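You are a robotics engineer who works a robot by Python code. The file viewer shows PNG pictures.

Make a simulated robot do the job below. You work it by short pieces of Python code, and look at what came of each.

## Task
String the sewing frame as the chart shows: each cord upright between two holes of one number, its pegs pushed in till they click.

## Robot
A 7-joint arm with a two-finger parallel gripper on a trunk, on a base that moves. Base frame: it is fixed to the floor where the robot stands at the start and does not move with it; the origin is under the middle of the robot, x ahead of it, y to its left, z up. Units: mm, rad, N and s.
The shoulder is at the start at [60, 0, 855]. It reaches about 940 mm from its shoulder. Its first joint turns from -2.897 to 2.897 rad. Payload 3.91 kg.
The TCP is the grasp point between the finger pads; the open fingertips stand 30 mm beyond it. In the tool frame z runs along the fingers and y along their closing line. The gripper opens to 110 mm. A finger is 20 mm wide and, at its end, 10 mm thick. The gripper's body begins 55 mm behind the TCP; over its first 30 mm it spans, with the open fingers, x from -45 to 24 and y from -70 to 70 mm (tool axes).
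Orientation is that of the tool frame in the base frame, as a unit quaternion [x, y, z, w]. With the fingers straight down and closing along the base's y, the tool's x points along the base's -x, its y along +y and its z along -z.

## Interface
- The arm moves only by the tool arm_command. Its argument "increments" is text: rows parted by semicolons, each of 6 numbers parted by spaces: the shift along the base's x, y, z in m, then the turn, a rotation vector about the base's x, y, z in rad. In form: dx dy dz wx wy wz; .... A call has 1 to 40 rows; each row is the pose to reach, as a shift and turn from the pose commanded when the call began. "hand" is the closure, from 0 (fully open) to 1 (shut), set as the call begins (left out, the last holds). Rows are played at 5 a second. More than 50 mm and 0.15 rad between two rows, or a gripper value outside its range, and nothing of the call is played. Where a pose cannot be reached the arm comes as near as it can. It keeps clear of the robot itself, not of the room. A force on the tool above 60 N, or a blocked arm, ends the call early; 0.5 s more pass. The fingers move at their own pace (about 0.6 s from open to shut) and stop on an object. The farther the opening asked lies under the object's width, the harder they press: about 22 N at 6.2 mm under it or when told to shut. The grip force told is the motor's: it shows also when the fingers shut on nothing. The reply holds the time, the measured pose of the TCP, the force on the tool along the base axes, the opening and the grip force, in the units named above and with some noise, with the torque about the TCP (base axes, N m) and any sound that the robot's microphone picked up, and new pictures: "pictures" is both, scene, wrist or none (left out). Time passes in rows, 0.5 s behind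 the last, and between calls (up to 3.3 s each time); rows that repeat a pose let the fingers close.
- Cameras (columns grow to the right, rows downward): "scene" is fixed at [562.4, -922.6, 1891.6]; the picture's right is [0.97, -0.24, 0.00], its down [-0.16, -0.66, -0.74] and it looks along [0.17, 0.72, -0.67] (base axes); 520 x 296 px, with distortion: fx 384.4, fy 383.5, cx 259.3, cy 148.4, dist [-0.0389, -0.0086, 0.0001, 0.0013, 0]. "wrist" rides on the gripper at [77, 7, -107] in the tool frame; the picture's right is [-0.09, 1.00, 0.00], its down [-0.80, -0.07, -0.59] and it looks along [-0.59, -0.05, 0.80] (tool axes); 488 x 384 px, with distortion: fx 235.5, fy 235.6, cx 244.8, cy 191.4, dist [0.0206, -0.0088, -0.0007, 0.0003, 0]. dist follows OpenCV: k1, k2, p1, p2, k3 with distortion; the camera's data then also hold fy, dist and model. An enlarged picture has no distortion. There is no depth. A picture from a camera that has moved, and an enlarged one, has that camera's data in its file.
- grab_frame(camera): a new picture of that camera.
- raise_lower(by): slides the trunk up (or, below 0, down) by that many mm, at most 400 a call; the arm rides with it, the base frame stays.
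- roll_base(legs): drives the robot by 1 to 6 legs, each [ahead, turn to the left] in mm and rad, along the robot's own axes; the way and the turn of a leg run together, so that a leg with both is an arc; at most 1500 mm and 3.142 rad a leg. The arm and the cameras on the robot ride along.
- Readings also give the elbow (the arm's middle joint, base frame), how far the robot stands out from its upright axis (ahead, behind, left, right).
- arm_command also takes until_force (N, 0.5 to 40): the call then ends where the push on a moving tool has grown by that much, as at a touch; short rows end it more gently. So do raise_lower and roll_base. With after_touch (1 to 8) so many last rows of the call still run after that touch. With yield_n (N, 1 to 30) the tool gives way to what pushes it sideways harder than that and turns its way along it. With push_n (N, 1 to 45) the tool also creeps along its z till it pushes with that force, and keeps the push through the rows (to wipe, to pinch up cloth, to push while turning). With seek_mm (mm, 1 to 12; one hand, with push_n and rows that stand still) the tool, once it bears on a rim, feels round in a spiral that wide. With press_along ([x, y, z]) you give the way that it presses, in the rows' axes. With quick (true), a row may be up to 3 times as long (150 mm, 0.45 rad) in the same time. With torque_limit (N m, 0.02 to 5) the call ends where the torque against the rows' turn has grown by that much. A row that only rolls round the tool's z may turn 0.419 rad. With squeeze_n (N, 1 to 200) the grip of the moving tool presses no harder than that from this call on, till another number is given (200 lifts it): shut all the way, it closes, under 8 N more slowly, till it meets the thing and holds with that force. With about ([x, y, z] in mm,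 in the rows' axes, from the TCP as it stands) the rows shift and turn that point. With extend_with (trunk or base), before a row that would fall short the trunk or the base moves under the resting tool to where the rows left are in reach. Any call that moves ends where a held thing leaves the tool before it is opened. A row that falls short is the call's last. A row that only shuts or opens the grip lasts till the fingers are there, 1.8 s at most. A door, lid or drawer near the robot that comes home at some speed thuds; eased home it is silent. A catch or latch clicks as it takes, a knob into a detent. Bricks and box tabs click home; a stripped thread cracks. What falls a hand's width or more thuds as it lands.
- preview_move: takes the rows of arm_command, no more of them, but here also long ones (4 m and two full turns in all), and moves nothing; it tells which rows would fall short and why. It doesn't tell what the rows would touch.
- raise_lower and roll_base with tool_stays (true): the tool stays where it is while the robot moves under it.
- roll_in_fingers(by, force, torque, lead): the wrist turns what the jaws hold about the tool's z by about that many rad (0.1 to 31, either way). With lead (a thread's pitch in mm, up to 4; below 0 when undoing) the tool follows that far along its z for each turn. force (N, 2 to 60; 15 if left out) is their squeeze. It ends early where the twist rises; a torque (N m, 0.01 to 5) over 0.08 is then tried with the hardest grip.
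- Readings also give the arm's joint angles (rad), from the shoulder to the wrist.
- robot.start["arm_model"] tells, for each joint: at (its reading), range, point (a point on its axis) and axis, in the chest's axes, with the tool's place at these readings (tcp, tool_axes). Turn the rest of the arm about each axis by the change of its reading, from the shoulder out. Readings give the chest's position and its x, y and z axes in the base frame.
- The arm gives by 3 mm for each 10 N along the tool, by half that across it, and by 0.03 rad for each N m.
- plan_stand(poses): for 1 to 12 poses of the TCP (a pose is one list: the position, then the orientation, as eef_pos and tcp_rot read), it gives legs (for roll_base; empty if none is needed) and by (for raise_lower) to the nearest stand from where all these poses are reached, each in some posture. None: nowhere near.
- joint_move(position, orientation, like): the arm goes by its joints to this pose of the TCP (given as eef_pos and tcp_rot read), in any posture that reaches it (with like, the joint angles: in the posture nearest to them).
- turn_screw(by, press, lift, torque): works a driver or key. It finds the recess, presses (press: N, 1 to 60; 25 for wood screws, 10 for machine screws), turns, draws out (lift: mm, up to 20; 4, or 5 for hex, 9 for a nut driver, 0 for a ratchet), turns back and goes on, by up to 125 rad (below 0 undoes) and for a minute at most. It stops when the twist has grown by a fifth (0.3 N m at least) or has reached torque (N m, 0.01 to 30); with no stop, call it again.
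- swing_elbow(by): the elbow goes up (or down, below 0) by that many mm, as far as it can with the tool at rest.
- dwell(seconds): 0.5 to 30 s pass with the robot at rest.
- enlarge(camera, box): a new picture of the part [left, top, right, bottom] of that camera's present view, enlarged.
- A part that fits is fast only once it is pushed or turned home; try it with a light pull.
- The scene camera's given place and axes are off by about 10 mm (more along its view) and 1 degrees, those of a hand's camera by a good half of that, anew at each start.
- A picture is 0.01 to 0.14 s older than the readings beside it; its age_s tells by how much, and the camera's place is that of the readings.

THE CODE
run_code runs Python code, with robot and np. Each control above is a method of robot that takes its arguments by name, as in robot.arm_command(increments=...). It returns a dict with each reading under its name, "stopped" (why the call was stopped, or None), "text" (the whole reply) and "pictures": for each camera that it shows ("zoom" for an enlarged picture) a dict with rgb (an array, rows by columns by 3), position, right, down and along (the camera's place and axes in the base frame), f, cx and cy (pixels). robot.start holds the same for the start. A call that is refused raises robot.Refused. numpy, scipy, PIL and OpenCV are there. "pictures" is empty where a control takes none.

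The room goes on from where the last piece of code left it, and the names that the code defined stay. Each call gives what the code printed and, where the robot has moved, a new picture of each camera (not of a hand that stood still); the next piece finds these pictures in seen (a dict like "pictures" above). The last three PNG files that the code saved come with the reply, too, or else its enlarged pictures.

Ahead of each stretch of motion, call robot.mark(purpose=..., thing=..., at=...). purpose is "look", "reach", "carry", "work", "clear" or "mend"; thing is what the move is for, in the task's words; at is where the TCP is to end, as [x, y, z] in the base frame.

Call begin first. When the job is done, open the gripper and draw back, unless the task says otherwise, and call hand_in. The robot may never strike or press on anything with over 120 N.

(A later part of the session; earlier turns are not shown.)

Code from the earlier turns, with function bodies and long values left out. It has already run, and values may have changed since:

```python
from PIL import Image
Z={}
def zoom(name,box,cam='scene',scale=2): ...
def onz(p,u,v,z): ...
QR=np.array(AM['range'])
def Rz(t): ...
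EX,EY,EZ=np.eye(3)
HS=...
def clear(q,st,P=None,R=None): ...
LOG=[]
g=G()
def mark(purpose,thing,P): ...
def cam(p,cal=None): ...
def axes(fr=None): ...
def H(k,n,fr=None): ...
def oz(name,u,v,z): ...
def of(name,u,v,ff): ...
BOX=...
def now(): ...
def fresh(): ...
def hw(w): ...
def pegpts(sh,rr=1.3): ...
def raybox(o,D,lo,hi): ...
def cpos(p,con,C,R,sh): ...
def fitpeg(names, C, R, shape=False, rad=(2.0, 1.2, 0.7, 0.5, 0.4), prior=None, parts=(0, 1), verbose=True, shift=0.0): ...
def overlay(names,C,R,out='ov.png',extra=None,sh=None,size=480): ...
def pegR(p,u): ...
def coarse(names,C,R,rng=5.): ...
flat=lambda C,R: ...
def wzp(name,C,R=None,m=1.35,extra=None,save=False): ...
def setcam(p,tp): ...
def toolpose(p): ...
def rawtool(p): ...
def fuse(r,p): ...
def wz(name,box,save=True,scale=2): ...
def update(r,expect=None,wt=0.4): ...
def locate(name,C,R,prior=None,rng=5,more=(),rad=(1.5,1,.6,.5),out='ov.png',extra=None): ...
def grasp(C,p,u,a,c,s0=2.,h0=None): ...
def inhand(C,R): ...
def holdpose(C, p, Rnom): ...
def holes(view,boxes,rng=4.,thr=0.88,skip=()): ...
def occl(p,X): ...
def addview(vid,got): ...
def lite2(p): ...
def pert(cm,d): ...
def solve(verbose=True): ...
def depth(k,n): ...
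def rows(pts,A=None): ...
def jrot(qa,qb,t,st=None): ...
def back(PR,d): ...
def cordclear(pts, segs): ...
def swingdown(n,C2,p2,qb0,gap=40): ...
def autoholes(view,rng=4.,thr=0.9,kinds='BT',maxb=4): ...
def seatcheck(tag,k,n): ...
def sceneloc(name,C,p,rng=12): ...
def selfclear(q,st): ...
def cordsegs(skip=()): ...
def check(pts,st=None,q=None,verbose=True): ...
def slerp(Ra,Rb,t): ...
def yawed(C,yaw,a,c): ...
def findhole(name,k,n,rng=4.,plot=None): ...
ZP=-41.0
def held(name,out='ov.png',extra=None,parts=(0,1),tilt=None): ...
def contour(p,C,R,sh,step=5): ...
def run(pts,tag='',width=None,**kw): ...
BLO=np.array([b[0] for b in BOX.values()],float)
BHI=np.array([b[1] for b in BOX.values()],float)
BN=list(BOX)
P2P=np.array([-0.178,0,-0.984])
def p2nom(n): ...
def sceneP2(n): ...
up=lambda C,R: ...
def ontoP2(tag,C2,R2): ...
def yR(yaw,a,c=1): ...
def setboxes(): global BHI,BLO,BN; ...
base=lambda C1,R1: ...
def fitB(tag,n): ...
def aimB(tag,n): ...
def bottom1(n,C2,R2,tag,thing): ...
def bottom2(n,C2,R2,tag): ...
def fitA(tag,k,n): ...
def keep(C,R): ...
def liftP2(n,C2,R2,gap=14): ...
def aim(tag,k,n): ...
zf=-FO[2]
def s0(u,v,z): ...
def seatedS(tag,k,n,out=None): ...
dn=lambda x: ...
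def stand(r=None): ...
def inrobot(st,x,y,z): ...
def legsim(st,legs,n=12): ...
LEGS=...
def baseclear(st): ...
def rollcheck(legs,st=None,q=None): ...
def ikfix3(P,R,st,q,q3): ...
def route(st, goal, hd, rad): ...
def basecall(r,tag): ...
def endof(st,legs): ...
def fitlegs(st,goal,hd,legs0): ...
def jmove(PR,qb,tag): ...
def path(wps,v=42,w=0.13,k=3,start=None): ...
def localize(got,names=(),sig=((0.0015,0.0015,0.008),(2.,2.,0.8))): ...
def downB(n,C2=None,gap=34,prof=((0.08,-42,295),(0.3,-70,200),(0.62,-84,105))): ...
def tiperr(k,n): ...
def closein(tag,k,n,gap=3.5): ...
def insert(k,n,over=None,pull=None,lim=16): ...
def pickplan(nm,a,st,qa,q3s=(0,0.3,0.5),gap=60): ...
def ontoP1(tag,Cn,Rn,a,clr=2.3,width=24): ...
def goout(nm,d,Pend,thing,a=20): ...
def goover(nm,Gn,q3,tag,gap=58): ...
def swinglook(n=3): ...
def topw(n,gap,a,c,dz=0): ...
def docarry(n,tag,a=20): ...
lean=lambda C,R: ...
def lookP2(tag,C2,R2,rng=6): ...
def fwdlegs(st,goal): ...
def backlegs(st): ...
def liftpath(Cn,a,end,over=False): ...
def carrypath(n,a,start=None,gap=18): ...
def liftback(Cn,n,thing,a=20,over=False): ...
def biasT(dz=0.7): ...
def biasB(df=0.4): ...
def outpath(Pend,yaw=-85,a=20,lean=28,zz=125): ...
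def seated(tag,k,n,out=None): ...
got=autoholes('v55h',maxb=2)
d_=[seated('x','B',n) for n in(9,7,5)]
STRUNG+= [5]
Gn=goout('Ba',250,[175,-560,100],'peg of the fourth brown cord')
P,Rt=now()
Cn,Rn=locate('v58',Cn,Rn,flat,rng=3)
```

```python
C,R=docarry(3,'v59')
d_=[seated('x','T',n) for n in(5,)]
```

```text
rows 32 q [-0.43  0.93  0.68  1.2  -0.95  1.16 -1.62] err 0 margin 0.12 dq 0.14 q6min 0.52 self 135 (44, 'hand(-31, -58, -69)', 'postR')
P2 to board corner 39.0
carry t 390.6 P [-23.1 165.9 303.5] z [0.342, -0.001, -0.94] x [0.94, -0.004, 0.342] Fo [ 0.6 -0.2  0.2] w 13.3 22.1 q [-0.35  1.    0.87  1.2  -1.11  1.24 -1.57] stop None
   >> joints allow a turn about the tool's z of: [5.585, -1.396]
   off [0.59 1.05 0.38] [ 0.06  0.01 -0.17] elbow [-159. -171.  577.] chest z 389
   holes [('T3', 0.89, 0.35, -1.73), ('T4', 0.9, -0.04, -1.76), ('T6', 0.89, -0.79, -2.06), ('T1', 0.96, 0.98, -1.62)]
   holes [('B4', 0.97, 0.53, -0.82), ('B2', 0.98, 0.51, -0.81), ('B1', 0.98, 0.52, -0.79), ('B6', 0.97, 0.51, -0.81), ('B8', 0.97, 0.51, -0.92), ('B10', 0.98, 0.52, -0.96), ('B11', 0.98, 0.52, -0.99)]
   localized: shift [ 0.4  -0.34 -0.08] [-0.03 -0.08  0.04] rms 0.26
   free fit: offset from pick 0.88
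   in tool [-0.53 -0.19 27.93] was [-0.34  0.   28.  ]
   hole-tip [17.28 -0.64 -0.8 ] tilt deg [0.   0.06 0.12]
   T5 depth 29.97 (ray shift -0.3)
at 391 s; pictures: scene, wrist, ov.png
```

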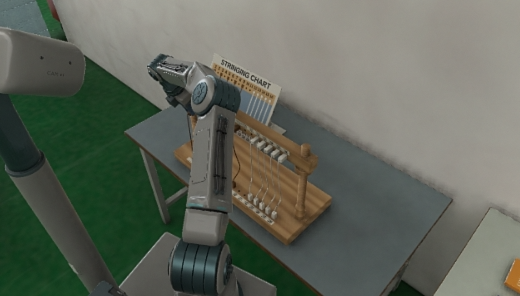

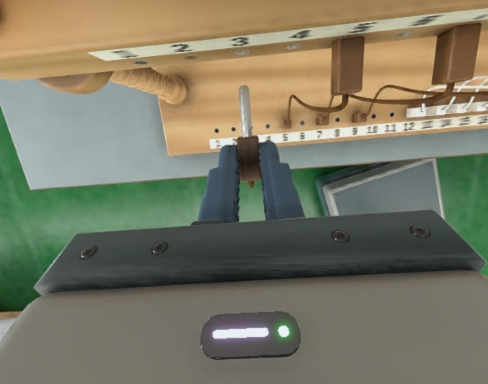

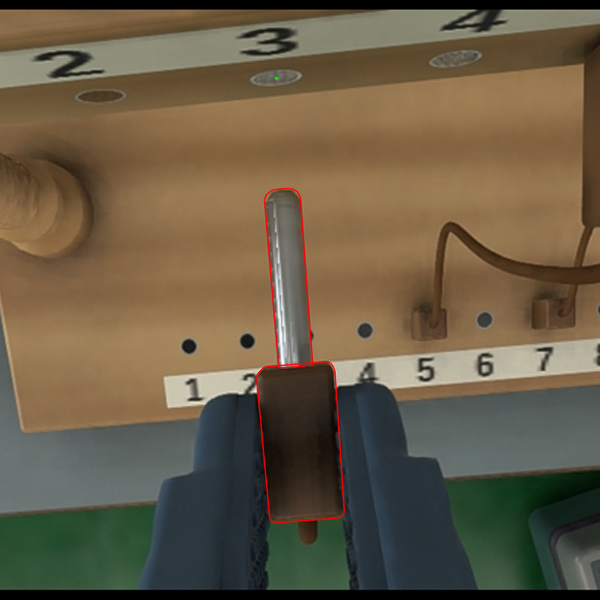

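```python
biasT(0.4); r=insert('T',3); assert g.snap
C2,R2=bottom1(3,p2nom(3),pegR(P2P,-EX),'v60','brown')
d_=[seated('x','B',n) for n in(5,7)]
C,R=bottom2(3,C2,R2,'v60')
```

```text
insert T3 t 395.1 P [ 24.3 165.8 302.5] z [0.34, -0.002, -0.94] x [0.94, -0.005, 0.34] Fo [-0.1 -0.3  0.8] w 13.3 21.7 q [-0.34  1.05  0.85  1.05 -1.1   1.26 -1.69] stop None
   >> joints allow a turn about the tool's z of: [5.411, -1.222] | heard: snap
   off [-0.69  1.27 -0.61] [-0.    0.07 -0.25] elbow [-150. -168.  555.] chest z 389
   depth 29.6 lateral [ 0.    1.03 -0.67]
rows 15 q [-0.94  1.36  0.19  1.33 -1.68  1.12 -0.54] err 0 margin 0.70 dq 0.12 q6min 0.99 self 196 (55, 'hand(10, -58, -69)', 'postL')
down t 398.4 P [-97.3 167.   34.9] z [0.865, 0.003, -0.501] x [0.501, 0.005, 0.865] Fo [0.4 0.  0.3] w 20.0 0.1 q [-0.82  1.4   0.38  1.33 -1.84  1.25 -0.57] stop None
   >> joints allow a turn about the tool's z of: [4.014, -2.443]
   off [-1.94  1.98  0.09] [-0.12 -0.16  0.28] elbow [-245.  -44.  421.] chest z 391
   holes [('B4', 0.97, 0.7, -0.54), ('B2', 0.97, 0.49, -0.56), ('B1', 0.97, 0.34, -0.58), ('B6', 0.96, 0.85, -0.57), ('B8', 0.96, 0.95, -0.53)]
   localized: shift [ 0.07 -0.65  0.45] [ 0.03 -0.01  0.03] rms 0.25
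C [-43.9 165.    4.6] axis [-0.157, 0.005, -0.988] y [-0.002, -1.0, -0.005] sd [0.23 0.03 0.3 ] [0.2 0.4 0.3] rms 1.49  shifts []
   in tool [-0.12  1.34 61.46] [-0.93 -0.01  0.36]
   B5 depth 30.28 (ray shift -1.2)
   B7 depth 30.28 (ray shift -2.4)
onto P2 t 399.9 P [-66.2 164.3  18.3] z [0.869, -0.002, -0.495] x [0.495, -0.005, 0.869] Fo [-0.3 -0.3  0.2] w 23.8 0.0 q [-0.79  1.45  0.35  1.25 -1.86  1.21 -0.59] stop None
   >> joints allow a turn about the tool's z of: [4.014, -2.443]
   off [-0.08 -0.47 -0.26] [-0.09  0.05 -0.26] elbow [-237.  -46.  402.] chest z 391
   holes [('B4', 0.96, -0.1, 0.24), ('B2', 0.96, 0.3, 0.21), ('B1', 0.96, 0.46, 0.21), ('B6', 0.95, -0.55, 0.11), ('B8', 0.94, -1.12, 0.16)]
   localized: shift [ 0.65 -0.18 -0.89] [0.06 0.02 0.08] rms 0.40
C [-43.64 164.89   4.35] axis [-0.157, 0.003, -0.988] y [0.003, -1.0, -0.004] sd [0.16 0.03 0.24] [0.1 0.3 0.3] rms 1.98  shifts []
   in tool [-0.82 -0.43 25.55] [-0.94  0.    0.35]
   residual [-0.34  0.34  0.8 ]
rows 10 q [-0.87  1.38  0.15  1.25 -1.81  1.19 -0.57] err 0 margin 0.61 dq 0.03 q6min 1.19 self 191 (63, 'hand(10, 58, -69)', 'cords')
lift P2 t 402.4 P [-22.4 165.   69.2] z [0.935, -0.0, -0.356] x [0.356, -0.006, 0.934] Fo [-0.1 -0.1  0.4] w 13.2 22.3 q [-0.79  1.4   0.28  1.25 -1.91  1.26 -0.59] stop None
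   >> joints allow a turn about the tool's z of: [4.014, -2.443]
   off [ 1.27 -0.09 -0.54] [ 0.29  0.21 -0.08] elbow [-232.  -50.  420.] chest z 391
   holes [('B3', 0.96, 0.06, -0.05), ('B1', 0.97, -0.04, 0.02), ('B6', 0.95, 0.15, -0.32), ('B8', 0.96, 0.22, -0.39)]
   localized: shift [-0.02 -0.09  0.2 ] [-0.   -0.    0.12] rms 0.20
   in tool [-1.1  -0.28 25.4 ] [-0.941, -0.006, 0.34] was [-0.82  0.   25.55] [-0.936, 0.0, 0.353]
   hole-tip [  0.02  -0.67 -13.44] tilt deg [-0.64 -1.03  0.  ]
at 402 s; pictures: scene, wrist, ov.png
```

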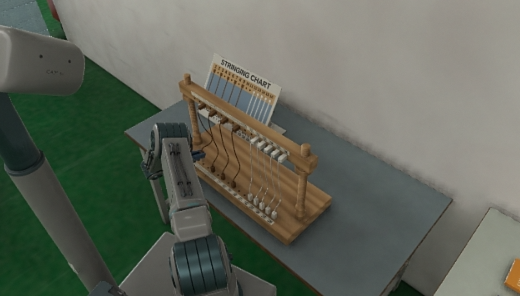

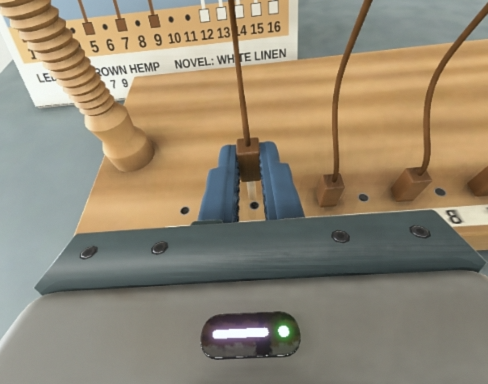

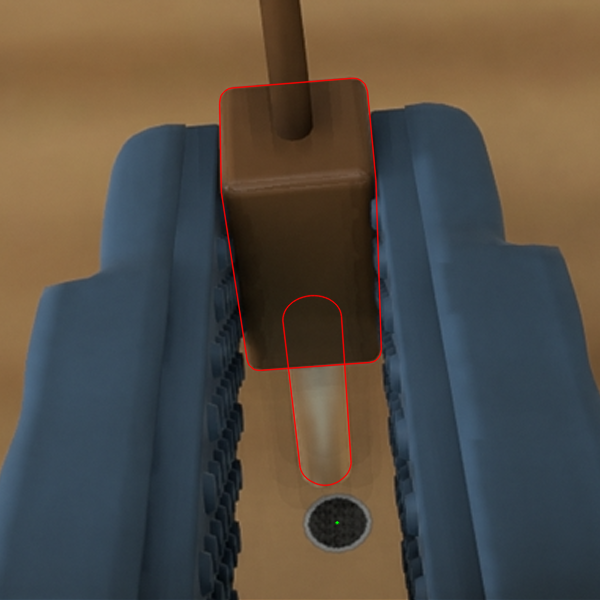

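```python
biasB(); r=insert('B',3); assert g.snap
got=autoholes('v61h',maxb=2); localize(got); d_=[seated('x','B',n) for n in(7,5,3)]
STRUNG+= [3]; BOX['cords']=([-8,-235,30],[60,175,280]); setboxes()
print('hidden tip',oz('s4',287,135,ZP)); print('wall foot',oz('s5',258,425,zf),oz('s5',0,243,zf),oz('r2',465,505,zf),oz('r2',590,588,zf))
print('table back',oz('s4',325,32,-48),oz('s4',1040,422,-48),'left edge',oz('s5',0,565,-48),oz('s5',430,333,-48))
print('chart foot',oz('s5',553,432,-48),oz('t2',330,412,-48),oz('t2',604,216,-48),oz('t2',450,124,-48))
for ff in (340,360,380): print(of('b',352,46,ff),of('b',728,240,ff))
zoom('s20',[0,0,200,150])
```

```text
insert B3 t 405.9 P [-23.5 165.7  25.5] z [0.94, -0.005, -0.34] x [0.341, 0.009, 0.94] Fo [ 1.9  2.3 -1. ] w 13.2 22.2 q [-0.81  1.51  0.27  1.15 -1.93  1.27 -0.59] stop None
   >> joints allow a turn about the tool's z of: [4.014, -2.443] | heard: snap
   off [-0.58  0.87  0.38] [-0.2   0.04  0.02] elbow [-238.  -45.  376.] chest z 389
   depth 29.9 lateral [-0.62  0.69  0.  ]
   holes [('B1', 0.97, 0.49, -1.0), ('B6', 0.95, 0.97, -1.3)]
   localized: shift [ 0.8  -0.72  0.4 ] [-0.01 -0.01  0.1 ] rms 0.25
   B7 depth 30.04 (ray shift -3.1)
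   B5 depth 30.13 (ray shift -2.0)
   B3 depth 28.93 (ray shift -0.4)
hidden tip [495.21 226.06 -41.  ]
wall foot [ 589.49 1522.47 -768.18] [ 589.33 1974.43 -768.18] [ 586.24 -613.54 -768.18] [ 591.99 -762.12 -768.18]
table back [565.42 268.01 -48.  ] [ 565.87 -100.2   -48.  ] left edge [-49.09 648.9  -48.  ] [255.49 646.35 -48.  ]
chart foot [243.73 513.11 -48.  ] [254.07  90.2  -48.  ] [431.59  88.52 -48.  ] [432.41 183.89 -48.  ]
[340.   444.65 260.8 ] [340.    46.14 260.43]
[360.   469.96 242.9 ] [360.    63.16 242.51]
[380.   495.27 224.99] [380.    80.18 224.6 ]
s20 (295, 520, 3) {'f': 732.0, 'cx': 516.0, 'cy': 292.2}
at 406 s; pictures: scene, wrist, s20.png
```

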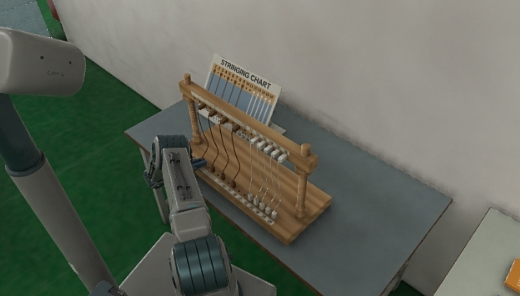

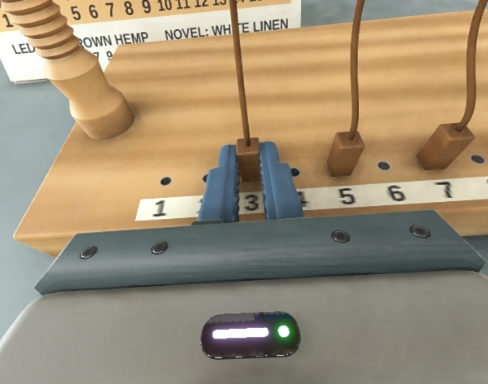

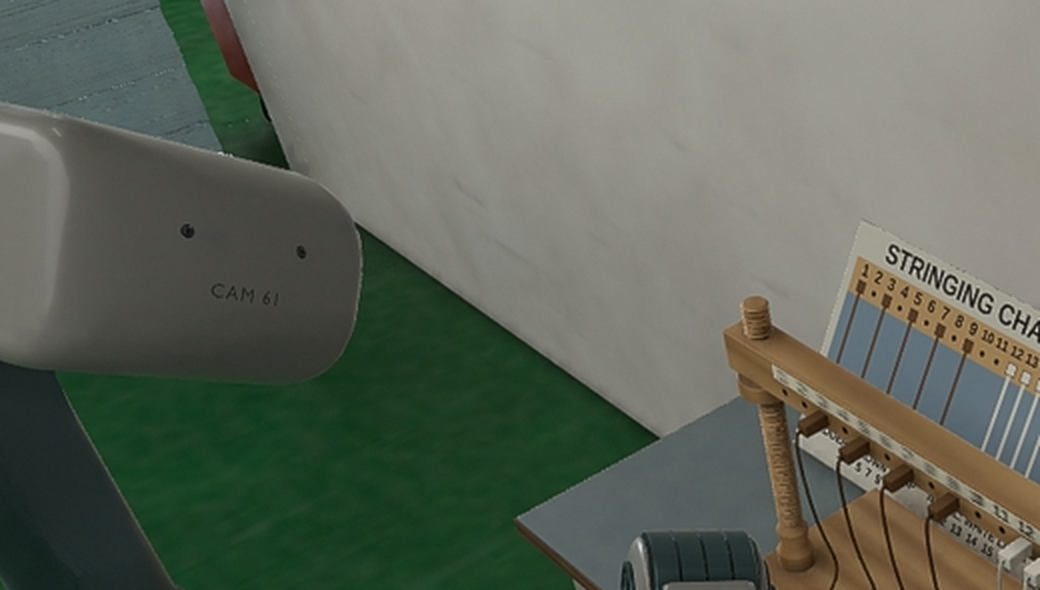

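```python
import inspect
names=[k for k,v in globals().items() if inspect.isfunction(v)]
print(names)
print({k:(type(v).__name__) for k,v in vars(g).items()})
print(BOX)
print(stand(), now())
```

```text
['sv', 'zoom', 'ray', 'onz', 'proj', 'tri', 'h', 'least_squares', 'blob', 'hole', 'adj', 'res', 'toF', 'sp', 'L', 'sp0', 'atf', 'sb', 'toolcam', 'tcam', 'rf', 'onx', 'rod', 'Rz', 'fk', 'ik', 'gR', 'gP', 'clear', 'hl', 'top', 'bot', 'pick', 'best', 'rep', 'stF', 'interp', 'sim', 'sh', 'up', 'toB', 'pose', 'stand', 'show', 'mark', 'wz', 'camRt', 'addmount', 'mount', 'toolpose', 'isw', 'cam', 'axes', 'H', 'lite', 'addh', 'solve', 'c', 'rel', 'crop', 'rebase', 'oz', 'of', 'now', 'fresh', 'path', 'rows', 'check', 'preview', 'hw', 'run', 'go', 'map_coordinates', 'gaussian_filter', 'pegpts', 'raybox', 'occl', 'contour', 'cpos', 'fitpeg', 'overlay', 'pegR', 'coarse', 'flat', 'wzp', 'fuse', 'setcam', 'rawtool', 'update', 'locate', 'grasp', 'inhand', 'holdpose', 'findhole', 'holes', 'addview', 'lite2', 'pert', 'held', 'localize', 'depth', 'jrot', 'back', 'cordclear', 'swingdown', 'autoholes', 'liftP2', 'aim', 'insert', 'seatcheck', 'sceneloc', 'selfclear', 'cordsegs', 'slerp', 'yawed', 'topw', '_contour', 'p2nom', 'downB', 'sceneP2', 'lookP2', 'ontoP2', 'seated', 'yR', 'setboxes', 'ontoP1', 'aimB', 'base', 'fitB', 'bottom1', 'bottom2', 'fitA', 'keep', 's0', 'seatedS', 'dn', 'inrobot', 'legsim', 'baseclear', 'rollcheck', 'ikfix3', 'route', 'basecall', 'endof', 'fitlegs', 'jmove', 'liftpath', 'carrypath', 'backlegs', 'tiperr', 'closein', '_insert', 'outpath', 'fwdlegs', 'pickplan', 'lean', 'goout', 'goover', 'swinglook', 'docarry', 'liftback', 'biasT', 'biasB']
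{'last': 'dict', 'img': 'dict', 'tp': 'tuple', 'sh': 'ndarray', 'meas': 'tuple', 'hC': 'ndarray', 'hR': 'ndarray', 'tilt': 'ndarray', 'nosides': 'bool', 'cmd': 'tuple', 'at': 'function', 'inspts': 'list', 'dy': 'float64', 'hC0': 'ndarray', 'C2': 'ndarray', 'R2': 'ndarray', 'snap': 'bool'}
{'table': ([-89, -652, -140], [577, 652, -48]), 'board': ([-37, -319, -54], [220, 319, 2]), 'bar': ([47, -320, 262], [92, 320, 307]), 'wall': ([578, -2000, -800], [700, 2000, 2000]), 'table2': ([-30, -1800, -140], [640, -770, 0]), 'chartfoot': ([246, 92, -54], [443, 523, -46]), 'chart0': ([246, 92, -54], [410, 523, -12]), 'chart1': ([265, 92, -12], [410, 523, 30]), 'chart2': ([284, 92, 30], [410, 523, 72]), 'chart3': ([303, 92, 72], [410, 523, 114]), 'chart4': ([322, 92, 114], [410, 523, 156]), 'chart5': ([341, 92, 156], [410, 523, 198]), 'chart6': ([360, 92, 198], [410, 523, 240]), 'cords': ([-8, -235, 30], [60, 175, 280]), 'postR': ([53, -303, 0], [86, -271, 344]), 'nutR': ([43, -313, 235], [96, -261, 265]), 'footR': ([45, -311, 0], [94, -263, 70]), 'postL': ([53, 271, 0], [86, 303, 344]), 'nutL': ([43, 261, 235], [96, 313, 265]), 'footL': ([45, 263, 0], [94, 311, 70]), 'toppeg16': ([15, np.float64(-232.98907630818087), 266], [48, np.float64(-216.98907630818087), 286]), 'botpeg16': ([-8, np.float64(-232.98907630818087), 0], [8, np.float64(-216.98907630818087), 32]), 'toppeg15': ([15, np.float64(-202.98956821418423), 266], [48, np.float64(-186.98956821418423), 286]), 'botpeg15': ([-8, np.float64(-202.98956821418423), 0], [8, np.float64(-186.98956821418423), 32]), 'toppeg14': ([15, np.float64(-172.9900601201876), 266], [48, np.float64(-156.9900601201876), 286]), 'botpeg14': ([-8, np.float64(-172.9900601201876), 0], [8, np.float64(-156.9900601201876), 32]), 'toppeg13': ([15, np.float64(-142.99055202619095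), 266], [48, np.float64(-126.99055202619095), 286]), 'botpeg13': ([-8, np.float64(-142.99055202619095), 0], [8, np.float64(-126.99055202619095), 32]), 'toppeg12': ([15, np.float64(-112.99104393219429), 266], [48, np.float64(-96.99104393219429), 286]), 'botpeg12': ([-8, np.float64(-112.99104393219429), 0], [8, np.float64(-96.99104393219429), 32]), 'toppeg9': ([15, np.float64(-22.99251965020435), 266], [48, np.float64(-6.992519650204349), 286]), 'botpeg9': ([-8, np.float64(-22.99251965020435), 0], [8, np.float64(-6.992519650204349), 32]), 'toppeg7': ([15, np.float64(37.00649653778894), 266], [48, np.float64(53.00649653778894), 286]), 'botpeg7': ([-8, np.float64(37.00649653778894), 0], [8, np.float64(53.00649653778894), 32]), 'toppeg5': ([15, np.float64(97.00551272578224), 266], [48, np.float64(113.00551272578224), 286]), 'botpeg5': ([-8, np.float64(97.00551272578224), 0], [8, np.float64(113.00551272578224), 32]), 'toppeg3': ([15, np.float64(157.00452891377552), 266], [48, np.float64(173.00452891377552), 286]), 'botpeg3': ([-8, np.float64(157.00452891377552), 0], [8, np.float64(173.00452891377552), 32])}
(np.float64(-470.6642971113777), np.float64(-400.6470562974664), np.float64(0.26410873834559645), np.float64(389.21809182713764)) (array([-23.02, 165.02,  25.75]), array([[ 0.34,  0.  ,  0.94],
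       [ 0.01, -1.  , -0.  ],
       [ 0.94,  0.01, -0.34]]))
at 406 s; pictures: none, as the robot has not moved
```

```python
print(HS,QR,LEGS,STRUNG)
p=robot.grab_frame(camera='scene')['pictures']['scene']
Image.fromarray(np.asarray(p['rgb']).astype(np.uint8)).resize((1560,888),Image.BICUBIC).save('s.png')
p=robot.grab_frame(camera='wrist')['pictures']['wrist']
Image.fromarray(np.asarray(p['rgb']).astype(np.uint8)).resize((976,768),Image.BICUBIC).save('w.png')
```

```text
[((-31, -58, -69), 14), ((-31, -58, -95), 14), ((-31, -30, -69), 14), ((-31, -30, -95), 14), ((-31, 0, -69), 14), ((-31, 0, -95), 14), ((-31, 30, -69), 14), ((-31, 30, -95), 14), ((-31, 58, -69), 14), ((-31, 58, -95), 14), ((10, -58, -69), 14), ((10, -58, -95), 14), ((10, -30, -69), 14), ((10, -30, -95), 14), ((10, 0, -69), 14), ((10, 0, -95), 14), ((10, 30, -69), 14), ((10, 30, -95), 14), ((10, 58, -69), 14), ((10, 58, -95), 14), ((0, 0, -135), 45), ((0, 0, -170), 48), ((-50, 0, -125), 22), ((88, 7, -120), 22), ((55, 0, -135), 14)] [[-2.86  2.86]
 [-1.47  2.06]
 [-2.57  2.57]
 [ 0.03  2.57]
 [-2.86  2.86]
 [-2.01  2.01]
 [-3.    3.  ]] [[ -40. -598.]
 [ -40.  597.]
 [ 528. -598.]
 [ 528.  597.]
 [ -50. -824.]
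 [   0. -598.]
 [   0.  598.]
 [  40. -598.]
 [  40.  598.]
 [  80. -598.]
 [  80.  598.]
 [ 120. -598.]
 [ 120.  598.]
 [ 160. -598.]
 [ 160.  598.]
 [ 200. -598.]
 [ 200.  598.]
 [ 240. -598.]
 [ 240.  598.]
 [ 280. -598.]
 [ 280.  598.]
 [ 320. -598.]
 [ 320.  598.]
 [ 360. -598.]
 [ 360.  598.]
 [ 400. -598.]
 [ 400.  598.]
 [ 440. -598.]
 [ 440.  598.]
 [ 480. -598.]
 [ 480.  598.]] [16, 15, 14, 13, 12, 9, 7, 5, 3]
at 406 s; pictures: s.png, w.png
```

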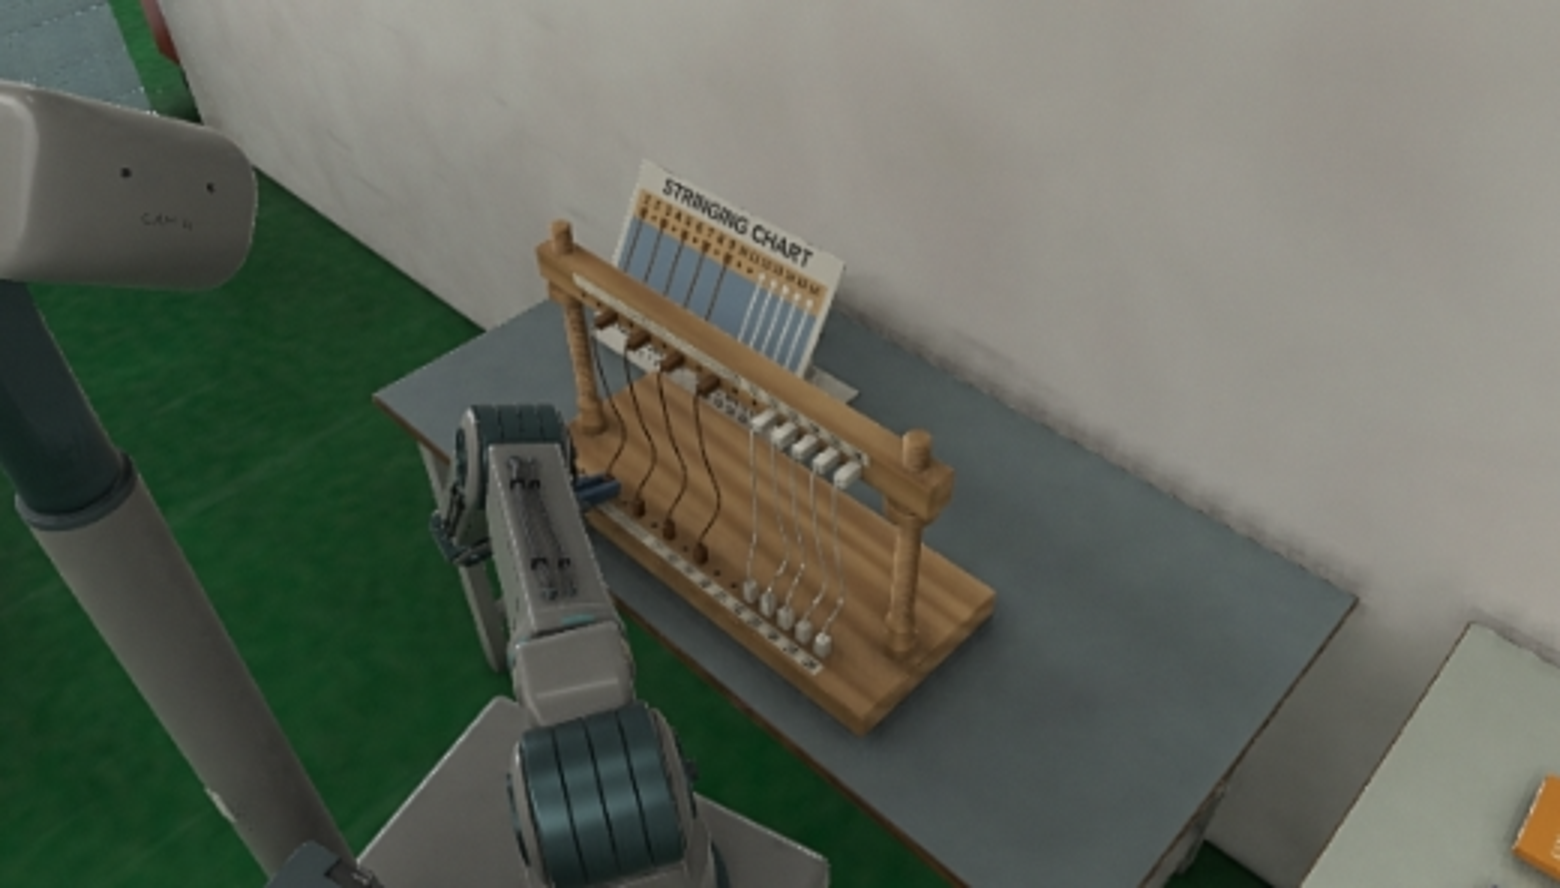

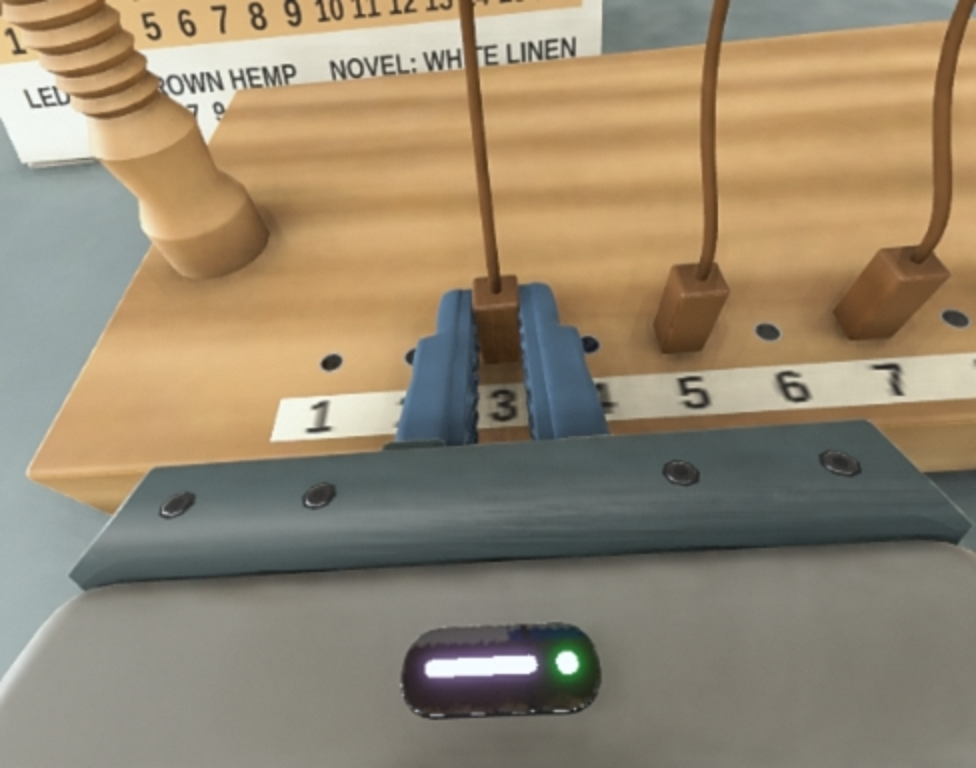

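```python
localize(autoholes('c3'))
for i in range(2):
    for n in (3,5,7): seated('x%d'%n,'B',n,out='o%d.png'%n if n<7 else None)
print([ (t,d['clock'],d.get('ft_force')) for t,d in LOG[-4:]])
print(LOG[-1][1]['text'])
wz('a',[215,120,375,200],scale=2)
```

```text
holes [('B1', 0.96, 0.0, 0.01), ('B6', 0.95, 0.01, -0.0), ('B8', 0.95, -0.16, 0.05)]
   localized: shift [ 0.   -0.06 -0.02] [0.05 0.   0.03] rms 0.23
   B3 depth 28.94 (ray shift -0.5)
   B5 depth 30.10 (ray shift -2.2)
   B7 depth 30.11 (ray shift -3.1)
   B3 depth 28.94 (ray shift -0.5)
   B5 depth 30.02 (ray shift -2.4)
   B7 depth 30.11 (ray shift -3.1)
[('down', 398.4, [0.3, 0.2, 0.3]), ('onto P2', 399.9, [-0.1, -0.4, 0.2]), ('lift P2', 402.4, [0.0, -0.1, 0.4]), ('insert B3', 405.9, [0.4, 3.0, -1.0])]
clock: 405.9
eef_pos: [573.7, 197.3, 793.7]
tcp_rot: [0.786, 0.228, 0.553, -0.154]
ft_force: [0.4, 3.0, -1.0]
ft_torque: [0.15, -0.06, 0.06]
gripper_width: 13.2
grasp_force: 22.2
joint angles: [-0.806, 1.508, 0.267, 1.148, -1.929, 1.267, -0.588]
elbow: [503.6, -95.2, 1144.3]
joints allow a turn about the tool's z of: [4.014, -2.443]
trunk travel left (down, up): [-603.0, 7.0]
robot x, y, heading: [494.2, -521.4, 0.826]
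stands out: [615.0, 250.0, 542.0, 258.0]
chest position: [495.2, -520.0, 1157.4]
chest axes: [[0.6796, 0.7335, -0.0003], [-0.7335, 0.6796, -0.0005], [-0.0001, 0.0005, 1.0]]
heard: snap
at 406 s; pictures: o3.png, o5.png, a.png
```

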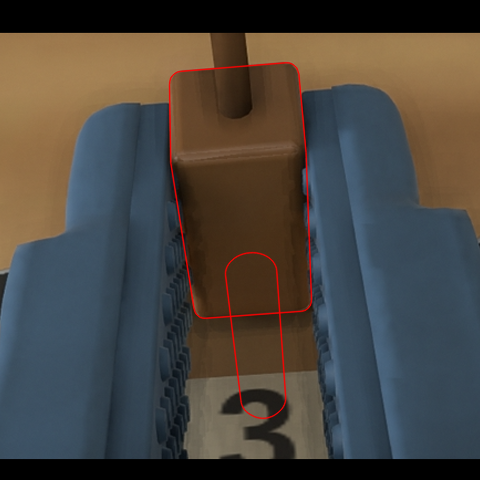

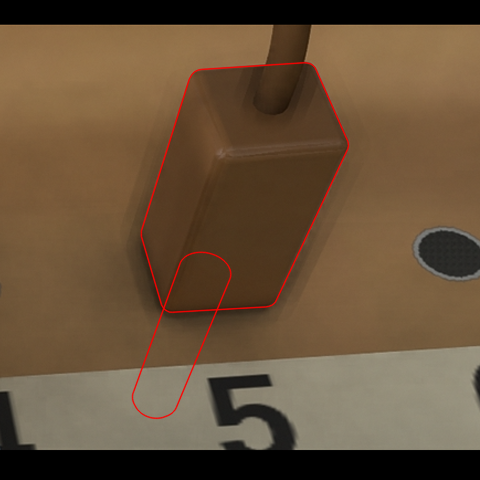

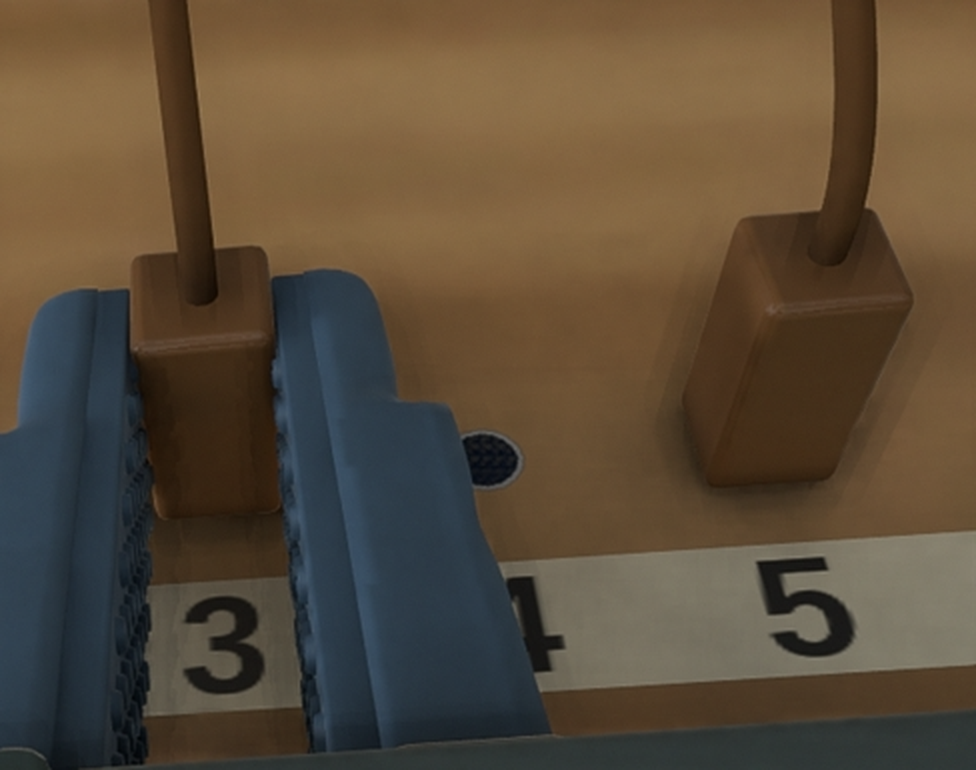

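```python
for n in (3,5,7):
    tag='x%d'%n; d=-EZ; C=H('B',n)-d*14; R=pegR(d,-EX)
    C,R=fitpeg([tag],C,R,parts=(0,),prior=lambda C1,R1:np.r_[np.cross(R1[:,0],d)/0.01,np.cross(C1-H('B',n),d)/0.25],rad=(1.5,1,.6,.4),verbose=False)
    o=cam(Z[tag])['position']; v=C-o; v/=np.linalg.norm(v)
    t=(H('B',n)[0]-C[0])/v[0]; X=C+v*t
    print(n,'fit',(C-H('B',n)).round(2),'v',v.round(2),'at f of hole',(X-H('B',n)).round(2))
```

```text
3 fit [ 0.34  0.14 14.67] v [ 0.66  0.02 -0.75] at f of hole [-0.    0.13 15.06]
5 fit [ 1.6  -0.68 12.26] v [ 0.61 -0.35 -0.71] at f of hole [ 0.    0.23 14.1 ]
7 fit [ 1.86 -1.69 12.02] v [ 0.52 -0.61 -0.6 ] at f of hole [-0.    0.49 14.17]
at 406 s; pictures: none, as the robot has not moved
```

```python
mark('work','press the lower peg home in base hole 3',g.at(31)[0])
pts=[g.at(x) for x in (32,33.3,33.3,31.3)]
r=run(pts,'press B3',until_force=14); g.cmd=None if r['stopped'] else pts[-1]
localize(autoholes('c3'))
for n in (3,5): seated('x%d'%n,'B',n)
```

```text
press B3 t 407.0 P [-23.6 165.7  25.4] z [0.941, -0.004, -0.339] x [0.339, 0.008, 0.941] Fo [0.4 1.6 2.2] w 13.2 22.2 q [-0.81  1.51  0.26  1.14 -1.93  1.27 -0.59] stop None
   >> joints allow a turn about the tool's z of: [4.014, -2.443]
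   off [-0.6   0.59  1.45] [-0.12 -0.13  0.04] elbow [-238.  -43.  376.] chest z 389
   holes [('B6', 0.96, 0.83, -1.25), ('B1', 0.96, -0.22, -1.08), ('B8', 0.96, 1.25, -1.28)]
   localized: shift [ 0.44 -0.21  0.88] [-0.01 -0.02  0.04] rms 0.33
   B3 depth 29.01 (ray shift -0.3)
   B5 depth 29.93 (ray shift -2.4)
at 407 s; pictures: scene, wrist, 621_zoom.png, 622_zoom.png, 623_zoom.png
```

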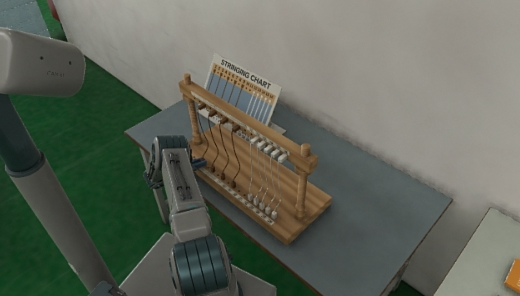

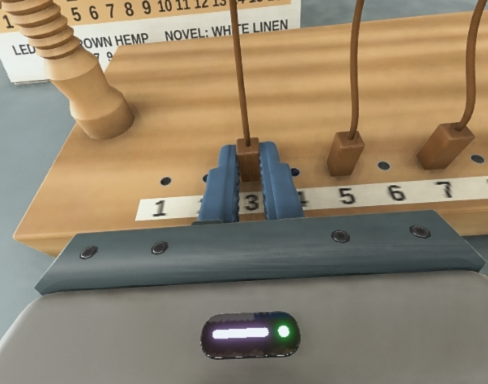

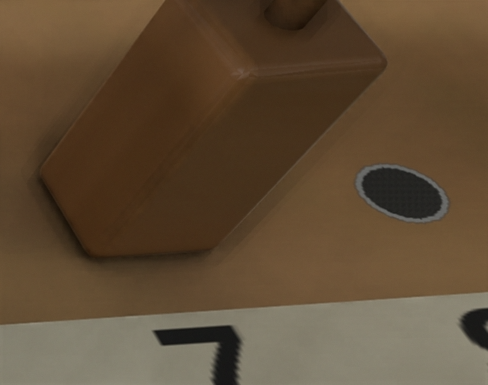

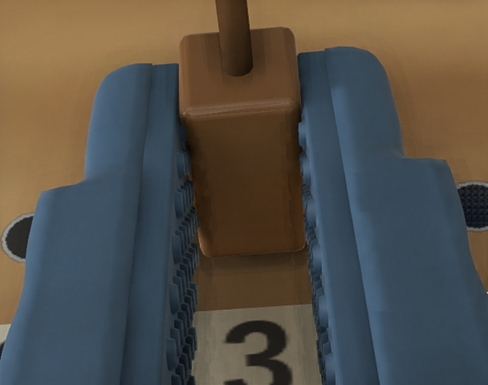

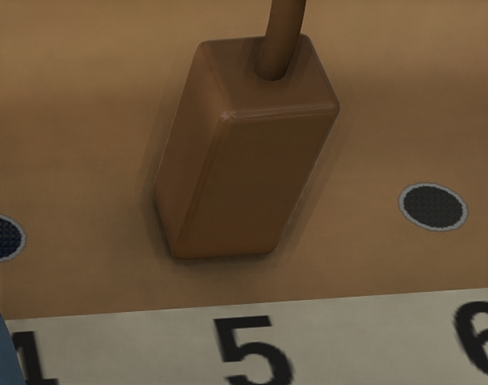

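```python
print(robot.start['arm_model'])
Ce=np.array([495,565,ZP]); 
for a in (20,15):
  Ge=grasp(Ce,EY,EZ,a,1,s0=1.5,h0=-4.7+10*np.sin(np.radians(a))); pre=back(Ge,58)
  for st in [(-60,915,0.2,389),(-30,915,0.2,389),(30,925,0.2,389),(-30,900,0.0,389),(60,900,0.0,389),(150,900,0,389),(-60,910,-0.15,389)]:
    for q3 in (0,-0.3,0.3):
        qb,e=ikfix3(*Ge,st,[0.7,1,0,1.3,0.3,0.8,1.4],q3); print(a,st,q3,qb.round(2),round(e,1),clear(qb,st),baseclear(st))
```

```text
{'at': [0.38956, -0.01117, -0.00035, 2.10452, -0.00017, 1.04824, -0.39008], 'range': [[-2.86234, 2.86234], [-1.46608, 2.05949], [-2.56563, 2.56563], [0.03491, 2.56563], [-2.86234, 2.86234], [-2.00713, 2.00713], [-3.00197, 3.00197]], 'point': [[60.0, 0.0, -159.9], [60.0, 0.0, 0.1], [58.8, 0.4, 114.1], [91.0, -12.8, 380.5], [198.2, -56.9, 357.3], [389.0, -135.3, 238.5], [389.0, -135.3, 168.5]], 'axis': [[0.0, 0.0, -1.0], [0.3798, 0.9251, 0.0], [-0.0104, 0.0042, 0.9999], [0.3802, 0.9249, 0.0], [0.8015, -0.3294, -0.4992], [0.3801, 0.9249, 0.0], [0.0, 0.0, -1.0]], 'slides': [False, False, False, False, False, False, False], 'tcp': [389.0, -135.3, 33.5], 'tool_axes': [[-1.0, -0.0001, 0.0], [-0.0001, 1.0, 0.0], [0.0, 0.0, -1.0]]}
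20 (-60, 915, 0.2, 389) 0 [0.93 1.47 0.   0.85 0.29 1.08 0.67] 0.2 (-17, 'fore', 'chart6') (35, 271)
20 (-60, 915, 0.2, 389) -0.3 [ 0.8   1.49 -0.3   0.85  0.64  1.14  0.54] 0.0 (-4, 'fore', 'chart6') (35, 271)
20 (-60, 915, 0.2, 389) 0.3 [ 1.05  1.49  0.3   0.85 -0.06  1.06  0.82] 0.1 (-30, 'fore', 'chart6') (35, 271)
20 (-30, 915, 0.2, 389) 0 [0.96 1.4  0.   1.01 0.3  0.99 0.61] 0.2 (-9, 'fore', 'chart6') (29, 268)
20 (-30, 915, 0.2, 389) -0.3 [ 0.81  1.42 -0.3   1.01  0.66  1.06  0.45] 0.0 (3, 'fore', 'chart6') (29, 268)
20 (-30, 915, 0.2, 389) 0.3 [ 1.1   1.42  0.3   1.01 -0.07  0.97  0.8 ] 0.0 (-23, 'fore', 'chart6') (29, 268)
20 (30, 925, 0.2, 389) 0 [1.04 1.32 0.   1.22 0.3  0.89 0.51] 0.0 (3, 'fore', 'chart6') (27, 271)
20 (30, 925, 0.2, 389) -0.3 [ 0.86  1.35 -0.3   1.22  0.67  0.97  0.31] 0.1 (11, 'hand(10, 58, -69)', 'wall') (27, 271)
20 (30, 925, 0.2, 389) 0.3 [ 1.21  1.35  0.3   1.22 -0.1   0.87  0.75] 0.2 (-11, 'fore', 'chart6') (27, 271)
20 (-30, 900, 0.0, 389) 0 [0.73 1.36 0.   1.13 0.33 0.92 0.61] 0.0 (-5, 'fore', 'chart6') (24, 262)
20 (-30, 900, 0.0, 389) -0.3 [ 0.57  1.38 -0.3   1.13  0.69  1.    0.43] 0.0 (6, 'fore', 'chart6') (24, 262)
20 (-30, 900, 0.0, 389) 0.3 [ 0.89  1.38  0.3   1.13 -0.07  0.9   0.83] 0.0 (-18, 'fore', 'chart6') (24, 262)
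20 (60, 900, 0.0, 389) 0 [0.83 1.24 0.   1.45 0.35 0.75 0.45] 0.0 (11, 'fore', 'chart6') (24, 222)
20 (60, 900, 0.0, 389) -0.3 [ 0.63  1.27 -0.3   1.45  0.74  0.85  0.2 ] 0.2 (11, 'hand(10, 58, -95)', 'wall') (24, 222)
20 (60, 900, 0.0, 389) 0.3 [ 1.04  1.27  0.3   1.45 -0.11  0.72  0.76] 0.0 (-3, 'fore', 'chart6') (24, 222)
20 (150, 900, 0, 389) 0 [0.97 1.17 0.   1.68 0.34 0.61 0.29] 0.1 (11, 'hand(10, 58, -69)', 'wall') (24, 207)
20 (150, 900, 0, 389) -0.3 [ 0.74  1.2  -0.3   1.68  0.79  0.74 -0.03] 0.1 (11, 'hand(-31, 58, -69)', 'wall') (24, 207)
20 (150, 900, 0, 389) 0.3 [ 1.2   1.2   0.3   1.68 -0.19  0.6   0.7 ] 0.0 (5, 'fore', 'chart6') (24, 207)
20 (-60, 910, -0.15, 389) 0 [0.55 1.42 0.   0.98 0.32 1.   0.67] 0.1 (-14, 'fore', 'chart6') (0, 264)
20 (-60, 910, -0.15, 389) -0.3 [ 0.41  1.44 -0.3   0.98  0.67  1.07  0.51] 0.1 (-1, 'fore', 'chart6') (0, 264)
20 (-60, 910, -0.15, 389) 0.3 [ 0.69  1.44  0.3   0.98 -0.06  0.98  0.85] 0.2 (-26, 'fore', 'chart6') (0, 264)
15 (-60, 915, 0.2, 389) 0 [0.9  1.42 0.   0.96 0.24 0.95 0.71] 0.0 (-5, 'fore', 'chart6') (35, 271)
15 (-60, 915, 0.2, 389) -0.3 [ 0.77  1.44 -0.3   0.96  0.61  1.01  0.54] 0.0 (5, 'fore', 'chart6') (35, 271)
15 (-60, 915, 0.2, 389) 0.3 [ 1.04  1.44  0.3   0.96 -0.14  0.94  0.89] 0.0 (-16, 'fore', 'chart6') (35, 271)
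15 (-30, 915, 0.2, 389) 0 [0.93 1.36 0.   1.11 0.25 0.87 0.65] 0.0 (-1, 'fore', 'chart6') (29, 268)
15 (-30, 915, 0.2, 389) -0.3 [ 0.78  1.38 -0.3   1.11  0.63  0.94  0.46] 0.0 (10, 'fore', 'chart6') (29, 268)
15 (-30, 915, 0.2, 389) 0.3 [ 1.09  1.38  0.3   1.11 -0.15  0.86  0.87] 0.0 (-13, 'fore', 'chart6') (29, 268)
15 (30, 925, 0.2, 389) 0 [1.02 1.28 0.   1.3  0.26 0.77 0.55] 0.2 (7, 'fore', 'chart6') (27, 271)
15 (30, 925, 0.2, 389) -0.3 [ 0.83  1.31 -0.3   1.3   0.66  0.85  0.31] 0.1 (11, 'hand(10, 58, -69)', 'wall') (27, 271)
15 (30, 925, 0.2, 389) 0.3 [ 1.2   1.31  0.3   1.3  -0.18  0.76  0.83] 0.0 (-6, 'fore', 'chart6') (27, 271)
15 (-30, 900, 0.0, 389) 0 [0.7  1.32 0.   1.21 0.28 0.8  0.66] 0.0 (0, 'fore', 'chart6') (24, 262)
15 (-30, 900, 0.0, 389) -0.3 [ 0.53  1.34 -0.3   1.21  0.67  0.89  0.44] 0.0 (11, 'hand(10, 58, -95)', 'wall') (24, 262)
15 (-30, 900, 0.0, 389) 0.3 [ 0.88  1.34  0.3   1.21 -0.15  0.79  0.91] 0.2 (-11, 'fore', 'chart6') (24, 262)
15 (60, 900, 0.0, 389) 0 [0.81 1.21 0.   1.52 0.31 0.63 0.49] 0.2 (11, 'hand(-31, 58, -69)', 'wall') (24, 222)
15 (60, 900, 0.0, 389) -0.3 [ 0.6   1.24 -0.3   1.52  0.75  0.74  0.2 ] 0.2 (11, 'hand(10, 58, -95)', 'wall') (24, 222)
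15 (60, 900, 0.0, 389) 0.3 [ 1.02  1.24  0.3   1.52 -0.21  0.62  0.86] 0.0 (0, 'fore', 'chart6') (24, 222)
15 (150, 900, 0, 389) 0 [0.94 1.14 0.   1.74 0.33 0.49 0.32] 0.0 (11, 'hand(10, 58, -69)', 'wall') (24, 207)
15 (150, 900, 0, 389) -0.3 [ 0.71  1.17 -0.3   1.74  0.83  0.62 -0.06] 0.0 (11, 'hand(10, 58, -69)', 'wall') (24, 207)
15 (150, 900, 0, 389) 0.3 [ 1.18  1.17  0.3   1.74 -0.31  0.49  0.83] 0.0 (8, 'fore', 'chart6') (24, 207)
15 (-60, 910, -0.15, 389) 0 [0.52 1.37 0.   1.07 0.27 0.88 0.71] 0.0 (-4, 'fore', 'chart6') (0, 264)
15 (-60, 910, -0.15, 389) -0.3 [ 0.37  1.39 -0.3   1.07  0.64  0.95  0.52] 0.0 (6, 'fore', 'chart6') (0, 264)
15 (-60, 910, -0.15, 389) 0.3 [ 0.68  1.39  0.3   1.07 -0.14  0.87  0.92] 0.1 (-15, 'fore', 'chart6') (0, 264)
at 407 s; pictures: none, as the robot has not moved
```

```python
BOX['wall']=([584,-2000,-800],[700,2000,2000]); setboxes()
a=20
Ge=grasp(Ce,EY,EZ,a,1,s0=1.5,h0=-4.7+10*np.sin(np.radians(a))); pre=back(Ge,58)
def clr(q,st,key):
    global BLO,BHI,BN
    sv_=BLO,BHI,BN; i=[j for j,n_ in enumerate(BN) if n_.startswith(key)]; BLO,BHI,BN=BLO[i],BHI[i],[BN[j] for j in i]
    o=clear(q,st); BLO,BHI,BN=sv_; return o
for st in [(120,905,0.0,389),(170,905,0,389),(220,905,0,389),(170,905,0,340)]:
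    for q3 in (0,-0.3,0.3):
        qb,e=ikfix3(*Ge,st,[0.7,1,0,1.3,0.3,0.8,0.4],q3); print(st,q3,qb.round(2),round(e,1),clr(qb,st,'chart'),clr(qb,st,'wall'),baseclear(st),selfclear(qb,st))
S1=np.array([200,905,0.,389]); st=np.array(stand())
LK=(np.array([440,600,330.]),yR(90,20))
def carry_to(PR,sa,sb):
    Rr=Rz(sb[2]-sa[2]); return np.r_[sb[:2],0]+Rr@(PR[0]-np.r_[sa[:2],0]),Rr@PR[1]
TP=carry_to(LK,S1,st); print(TP[0])
A=g.cmd or now(); y0=90+np.degrees(st[2])-360
w=[(*back(A,30),15),(np.array([-92,140,85.]),yR(-12,56)),(np.array([-112,50,220.]),yR(-55,32)),(np.array([-118,-130,320.]),yR(-110,18)),(np.array([-110,-380,340.]),yR(-180,16)),(TP[0],yR(y0,20))]
pts=[A]+path(w,v=46,w=0.142,k=2,start=A); qT=check(pts); print(cordclear(pts[4:],cordsegs())); check(pts[5:],q=check(pts[:5],verbose=False))
print(robot.preview_move(increments=rows(pts[:40],A))['text'])
lg=fitlegs(st,S1[:2],0,[[60,1.31],[930,0],[480,-1.57],[300,0]]); print(lg); rollcheck(lg,q=qT)
```

```text
(120, 905, 0.0, 389) 0 [0.93 1.19 0.   1.59 0.34 0.67 0.34] 0.0 (13, 'hand(-31, -58, -95)', 'chart2') (17, 'hand(-31, 58, -69)', 'wall') (29, 213) 193
(120, 905, 0.0, 389) -0.3 [ 0.7   1.23 -0.3   1.59  0.76  0.78  0.06] 0.3 (13, 'hand(-31, -58, -69)', 'chart2') (17, 'hand(10, 58, -95)', 'wall') (29, 213) 191
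(120, 905, 0.0, 389) 0.3 [ 1.15  1.23  0.3   1.59 -0.16  0.65  0.71] 0.1 (3, 'fore', 'chart6') (17, 'hand(-31, 58, -69)', 'wall') (29, 213) 194
(170, 905, 0, 389) 0 [1.01 1.16 0.   1.7  0.33 0.6  0.26] 0.0 (13, 'hand(-31, -58, -95)', 'chart2') (17, 'hand(-31, 58, -69)', 'wall') (29, 212) 174
(170, 905, 0, 389) -0.3 [ 0.77  1.2  -0.3   1.7   0.78  0.73 -0.07] 0.0 (13, 'hand(-31, -58, -69)', 'chart2') (17, 'hand(10, 58, -95)', 'wall') (29, 212) 174
(170, 905, 0, 389) 0.3 [ 1.24  1.2   0.3   1.7  -0.21  0.59  0.68] 0.2 (6, 'fore', 'chart6') (17, 'hand(-31, 58, -69)', 'wall') (29, 212) 174
(220, 905, 0, 389) 0 [1.1  1.14 0.   1.79 0.31 0.54 0.18] 0.1 (13, 'hand(-31, -58, -69)', 'chart2') (17, 'hand(10, 58, -95)', 'wall') (29, 164) 145
(220, 905, 0, 389) -0.3 [ 0.85  1.18 -0.3   1.79  0.79  0.67 -0.18] 0.1 (13, 'hand(-31, -58, -69)', 'chart2') (4, 'fore', 'wall') (29, 164) 145
(220, 905, 0, 389) 0.3 [ 1.34  1.18  0.3   1.79 -0.28  0.54  0.66] 0.1 (9, 'fore', 'chart6') (17, 'hand(-31, 58, -69)', 'wall') (29, 164) 145
(170, 905, 0, 340) 0 [1.01 1.05 0.   1.77 0.31 0.65 0.29] 0.0 (13, 'hand(-31, -58, -95)', 'chart2') (17, 'hand(-31, 58, -69)', 'wall') (29, 212) 165
(170, 905, 0, 340) -0.3 [ 0.77  1.08 -0.3   1.77  0.71  0.76 -0.01] 0.0 (13, 'hand(-31, -58, -95)', 'chart2') (17, 'hand(10, 58, -69)', 'wall') (29, 212) 165
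(170, 905, 0, 340) 0.3 [ 1.24  1.08  0.3   1.77 -0.16  0.63  0.66] 0.2 (5, 'fore', 'chart6') (17, 'hand(-31, 58, -69)', 'wall') (29, 212) 165
[-159.46 -632.57  330.  ]
rows 39 q [ 0.85  0.29 -0.32  2.08  0.25  1.12  0.26] err 0 margin 0.31 dq 0.12 q6min 1.05 self 75 (50, 'hand(-31, -58, -69)', 'board')
(34, 0, (5, -19, 25))
rows 34 q [ 0.85  0.29 -0.32  2.08  0.25  1.12  0.26] err 0 margin 0.31 dq 0.12 q6min 1.05 self 75 (55, 'hand(10, -58, -69)', 'cords')
every row is in reach
[[72.3, 1.2999], [940.7, -0.0018], [491.7, -1.5629], [307.8, 0.0006]]
end [200.33 905.25  -0.   389.22] legs/chest clear [ 29 184] arm (37, 'hand(-31, 58, -69)', 'postR') tcp [440. 600. 330.]
at 407 s; pictures: scene, wrist
```

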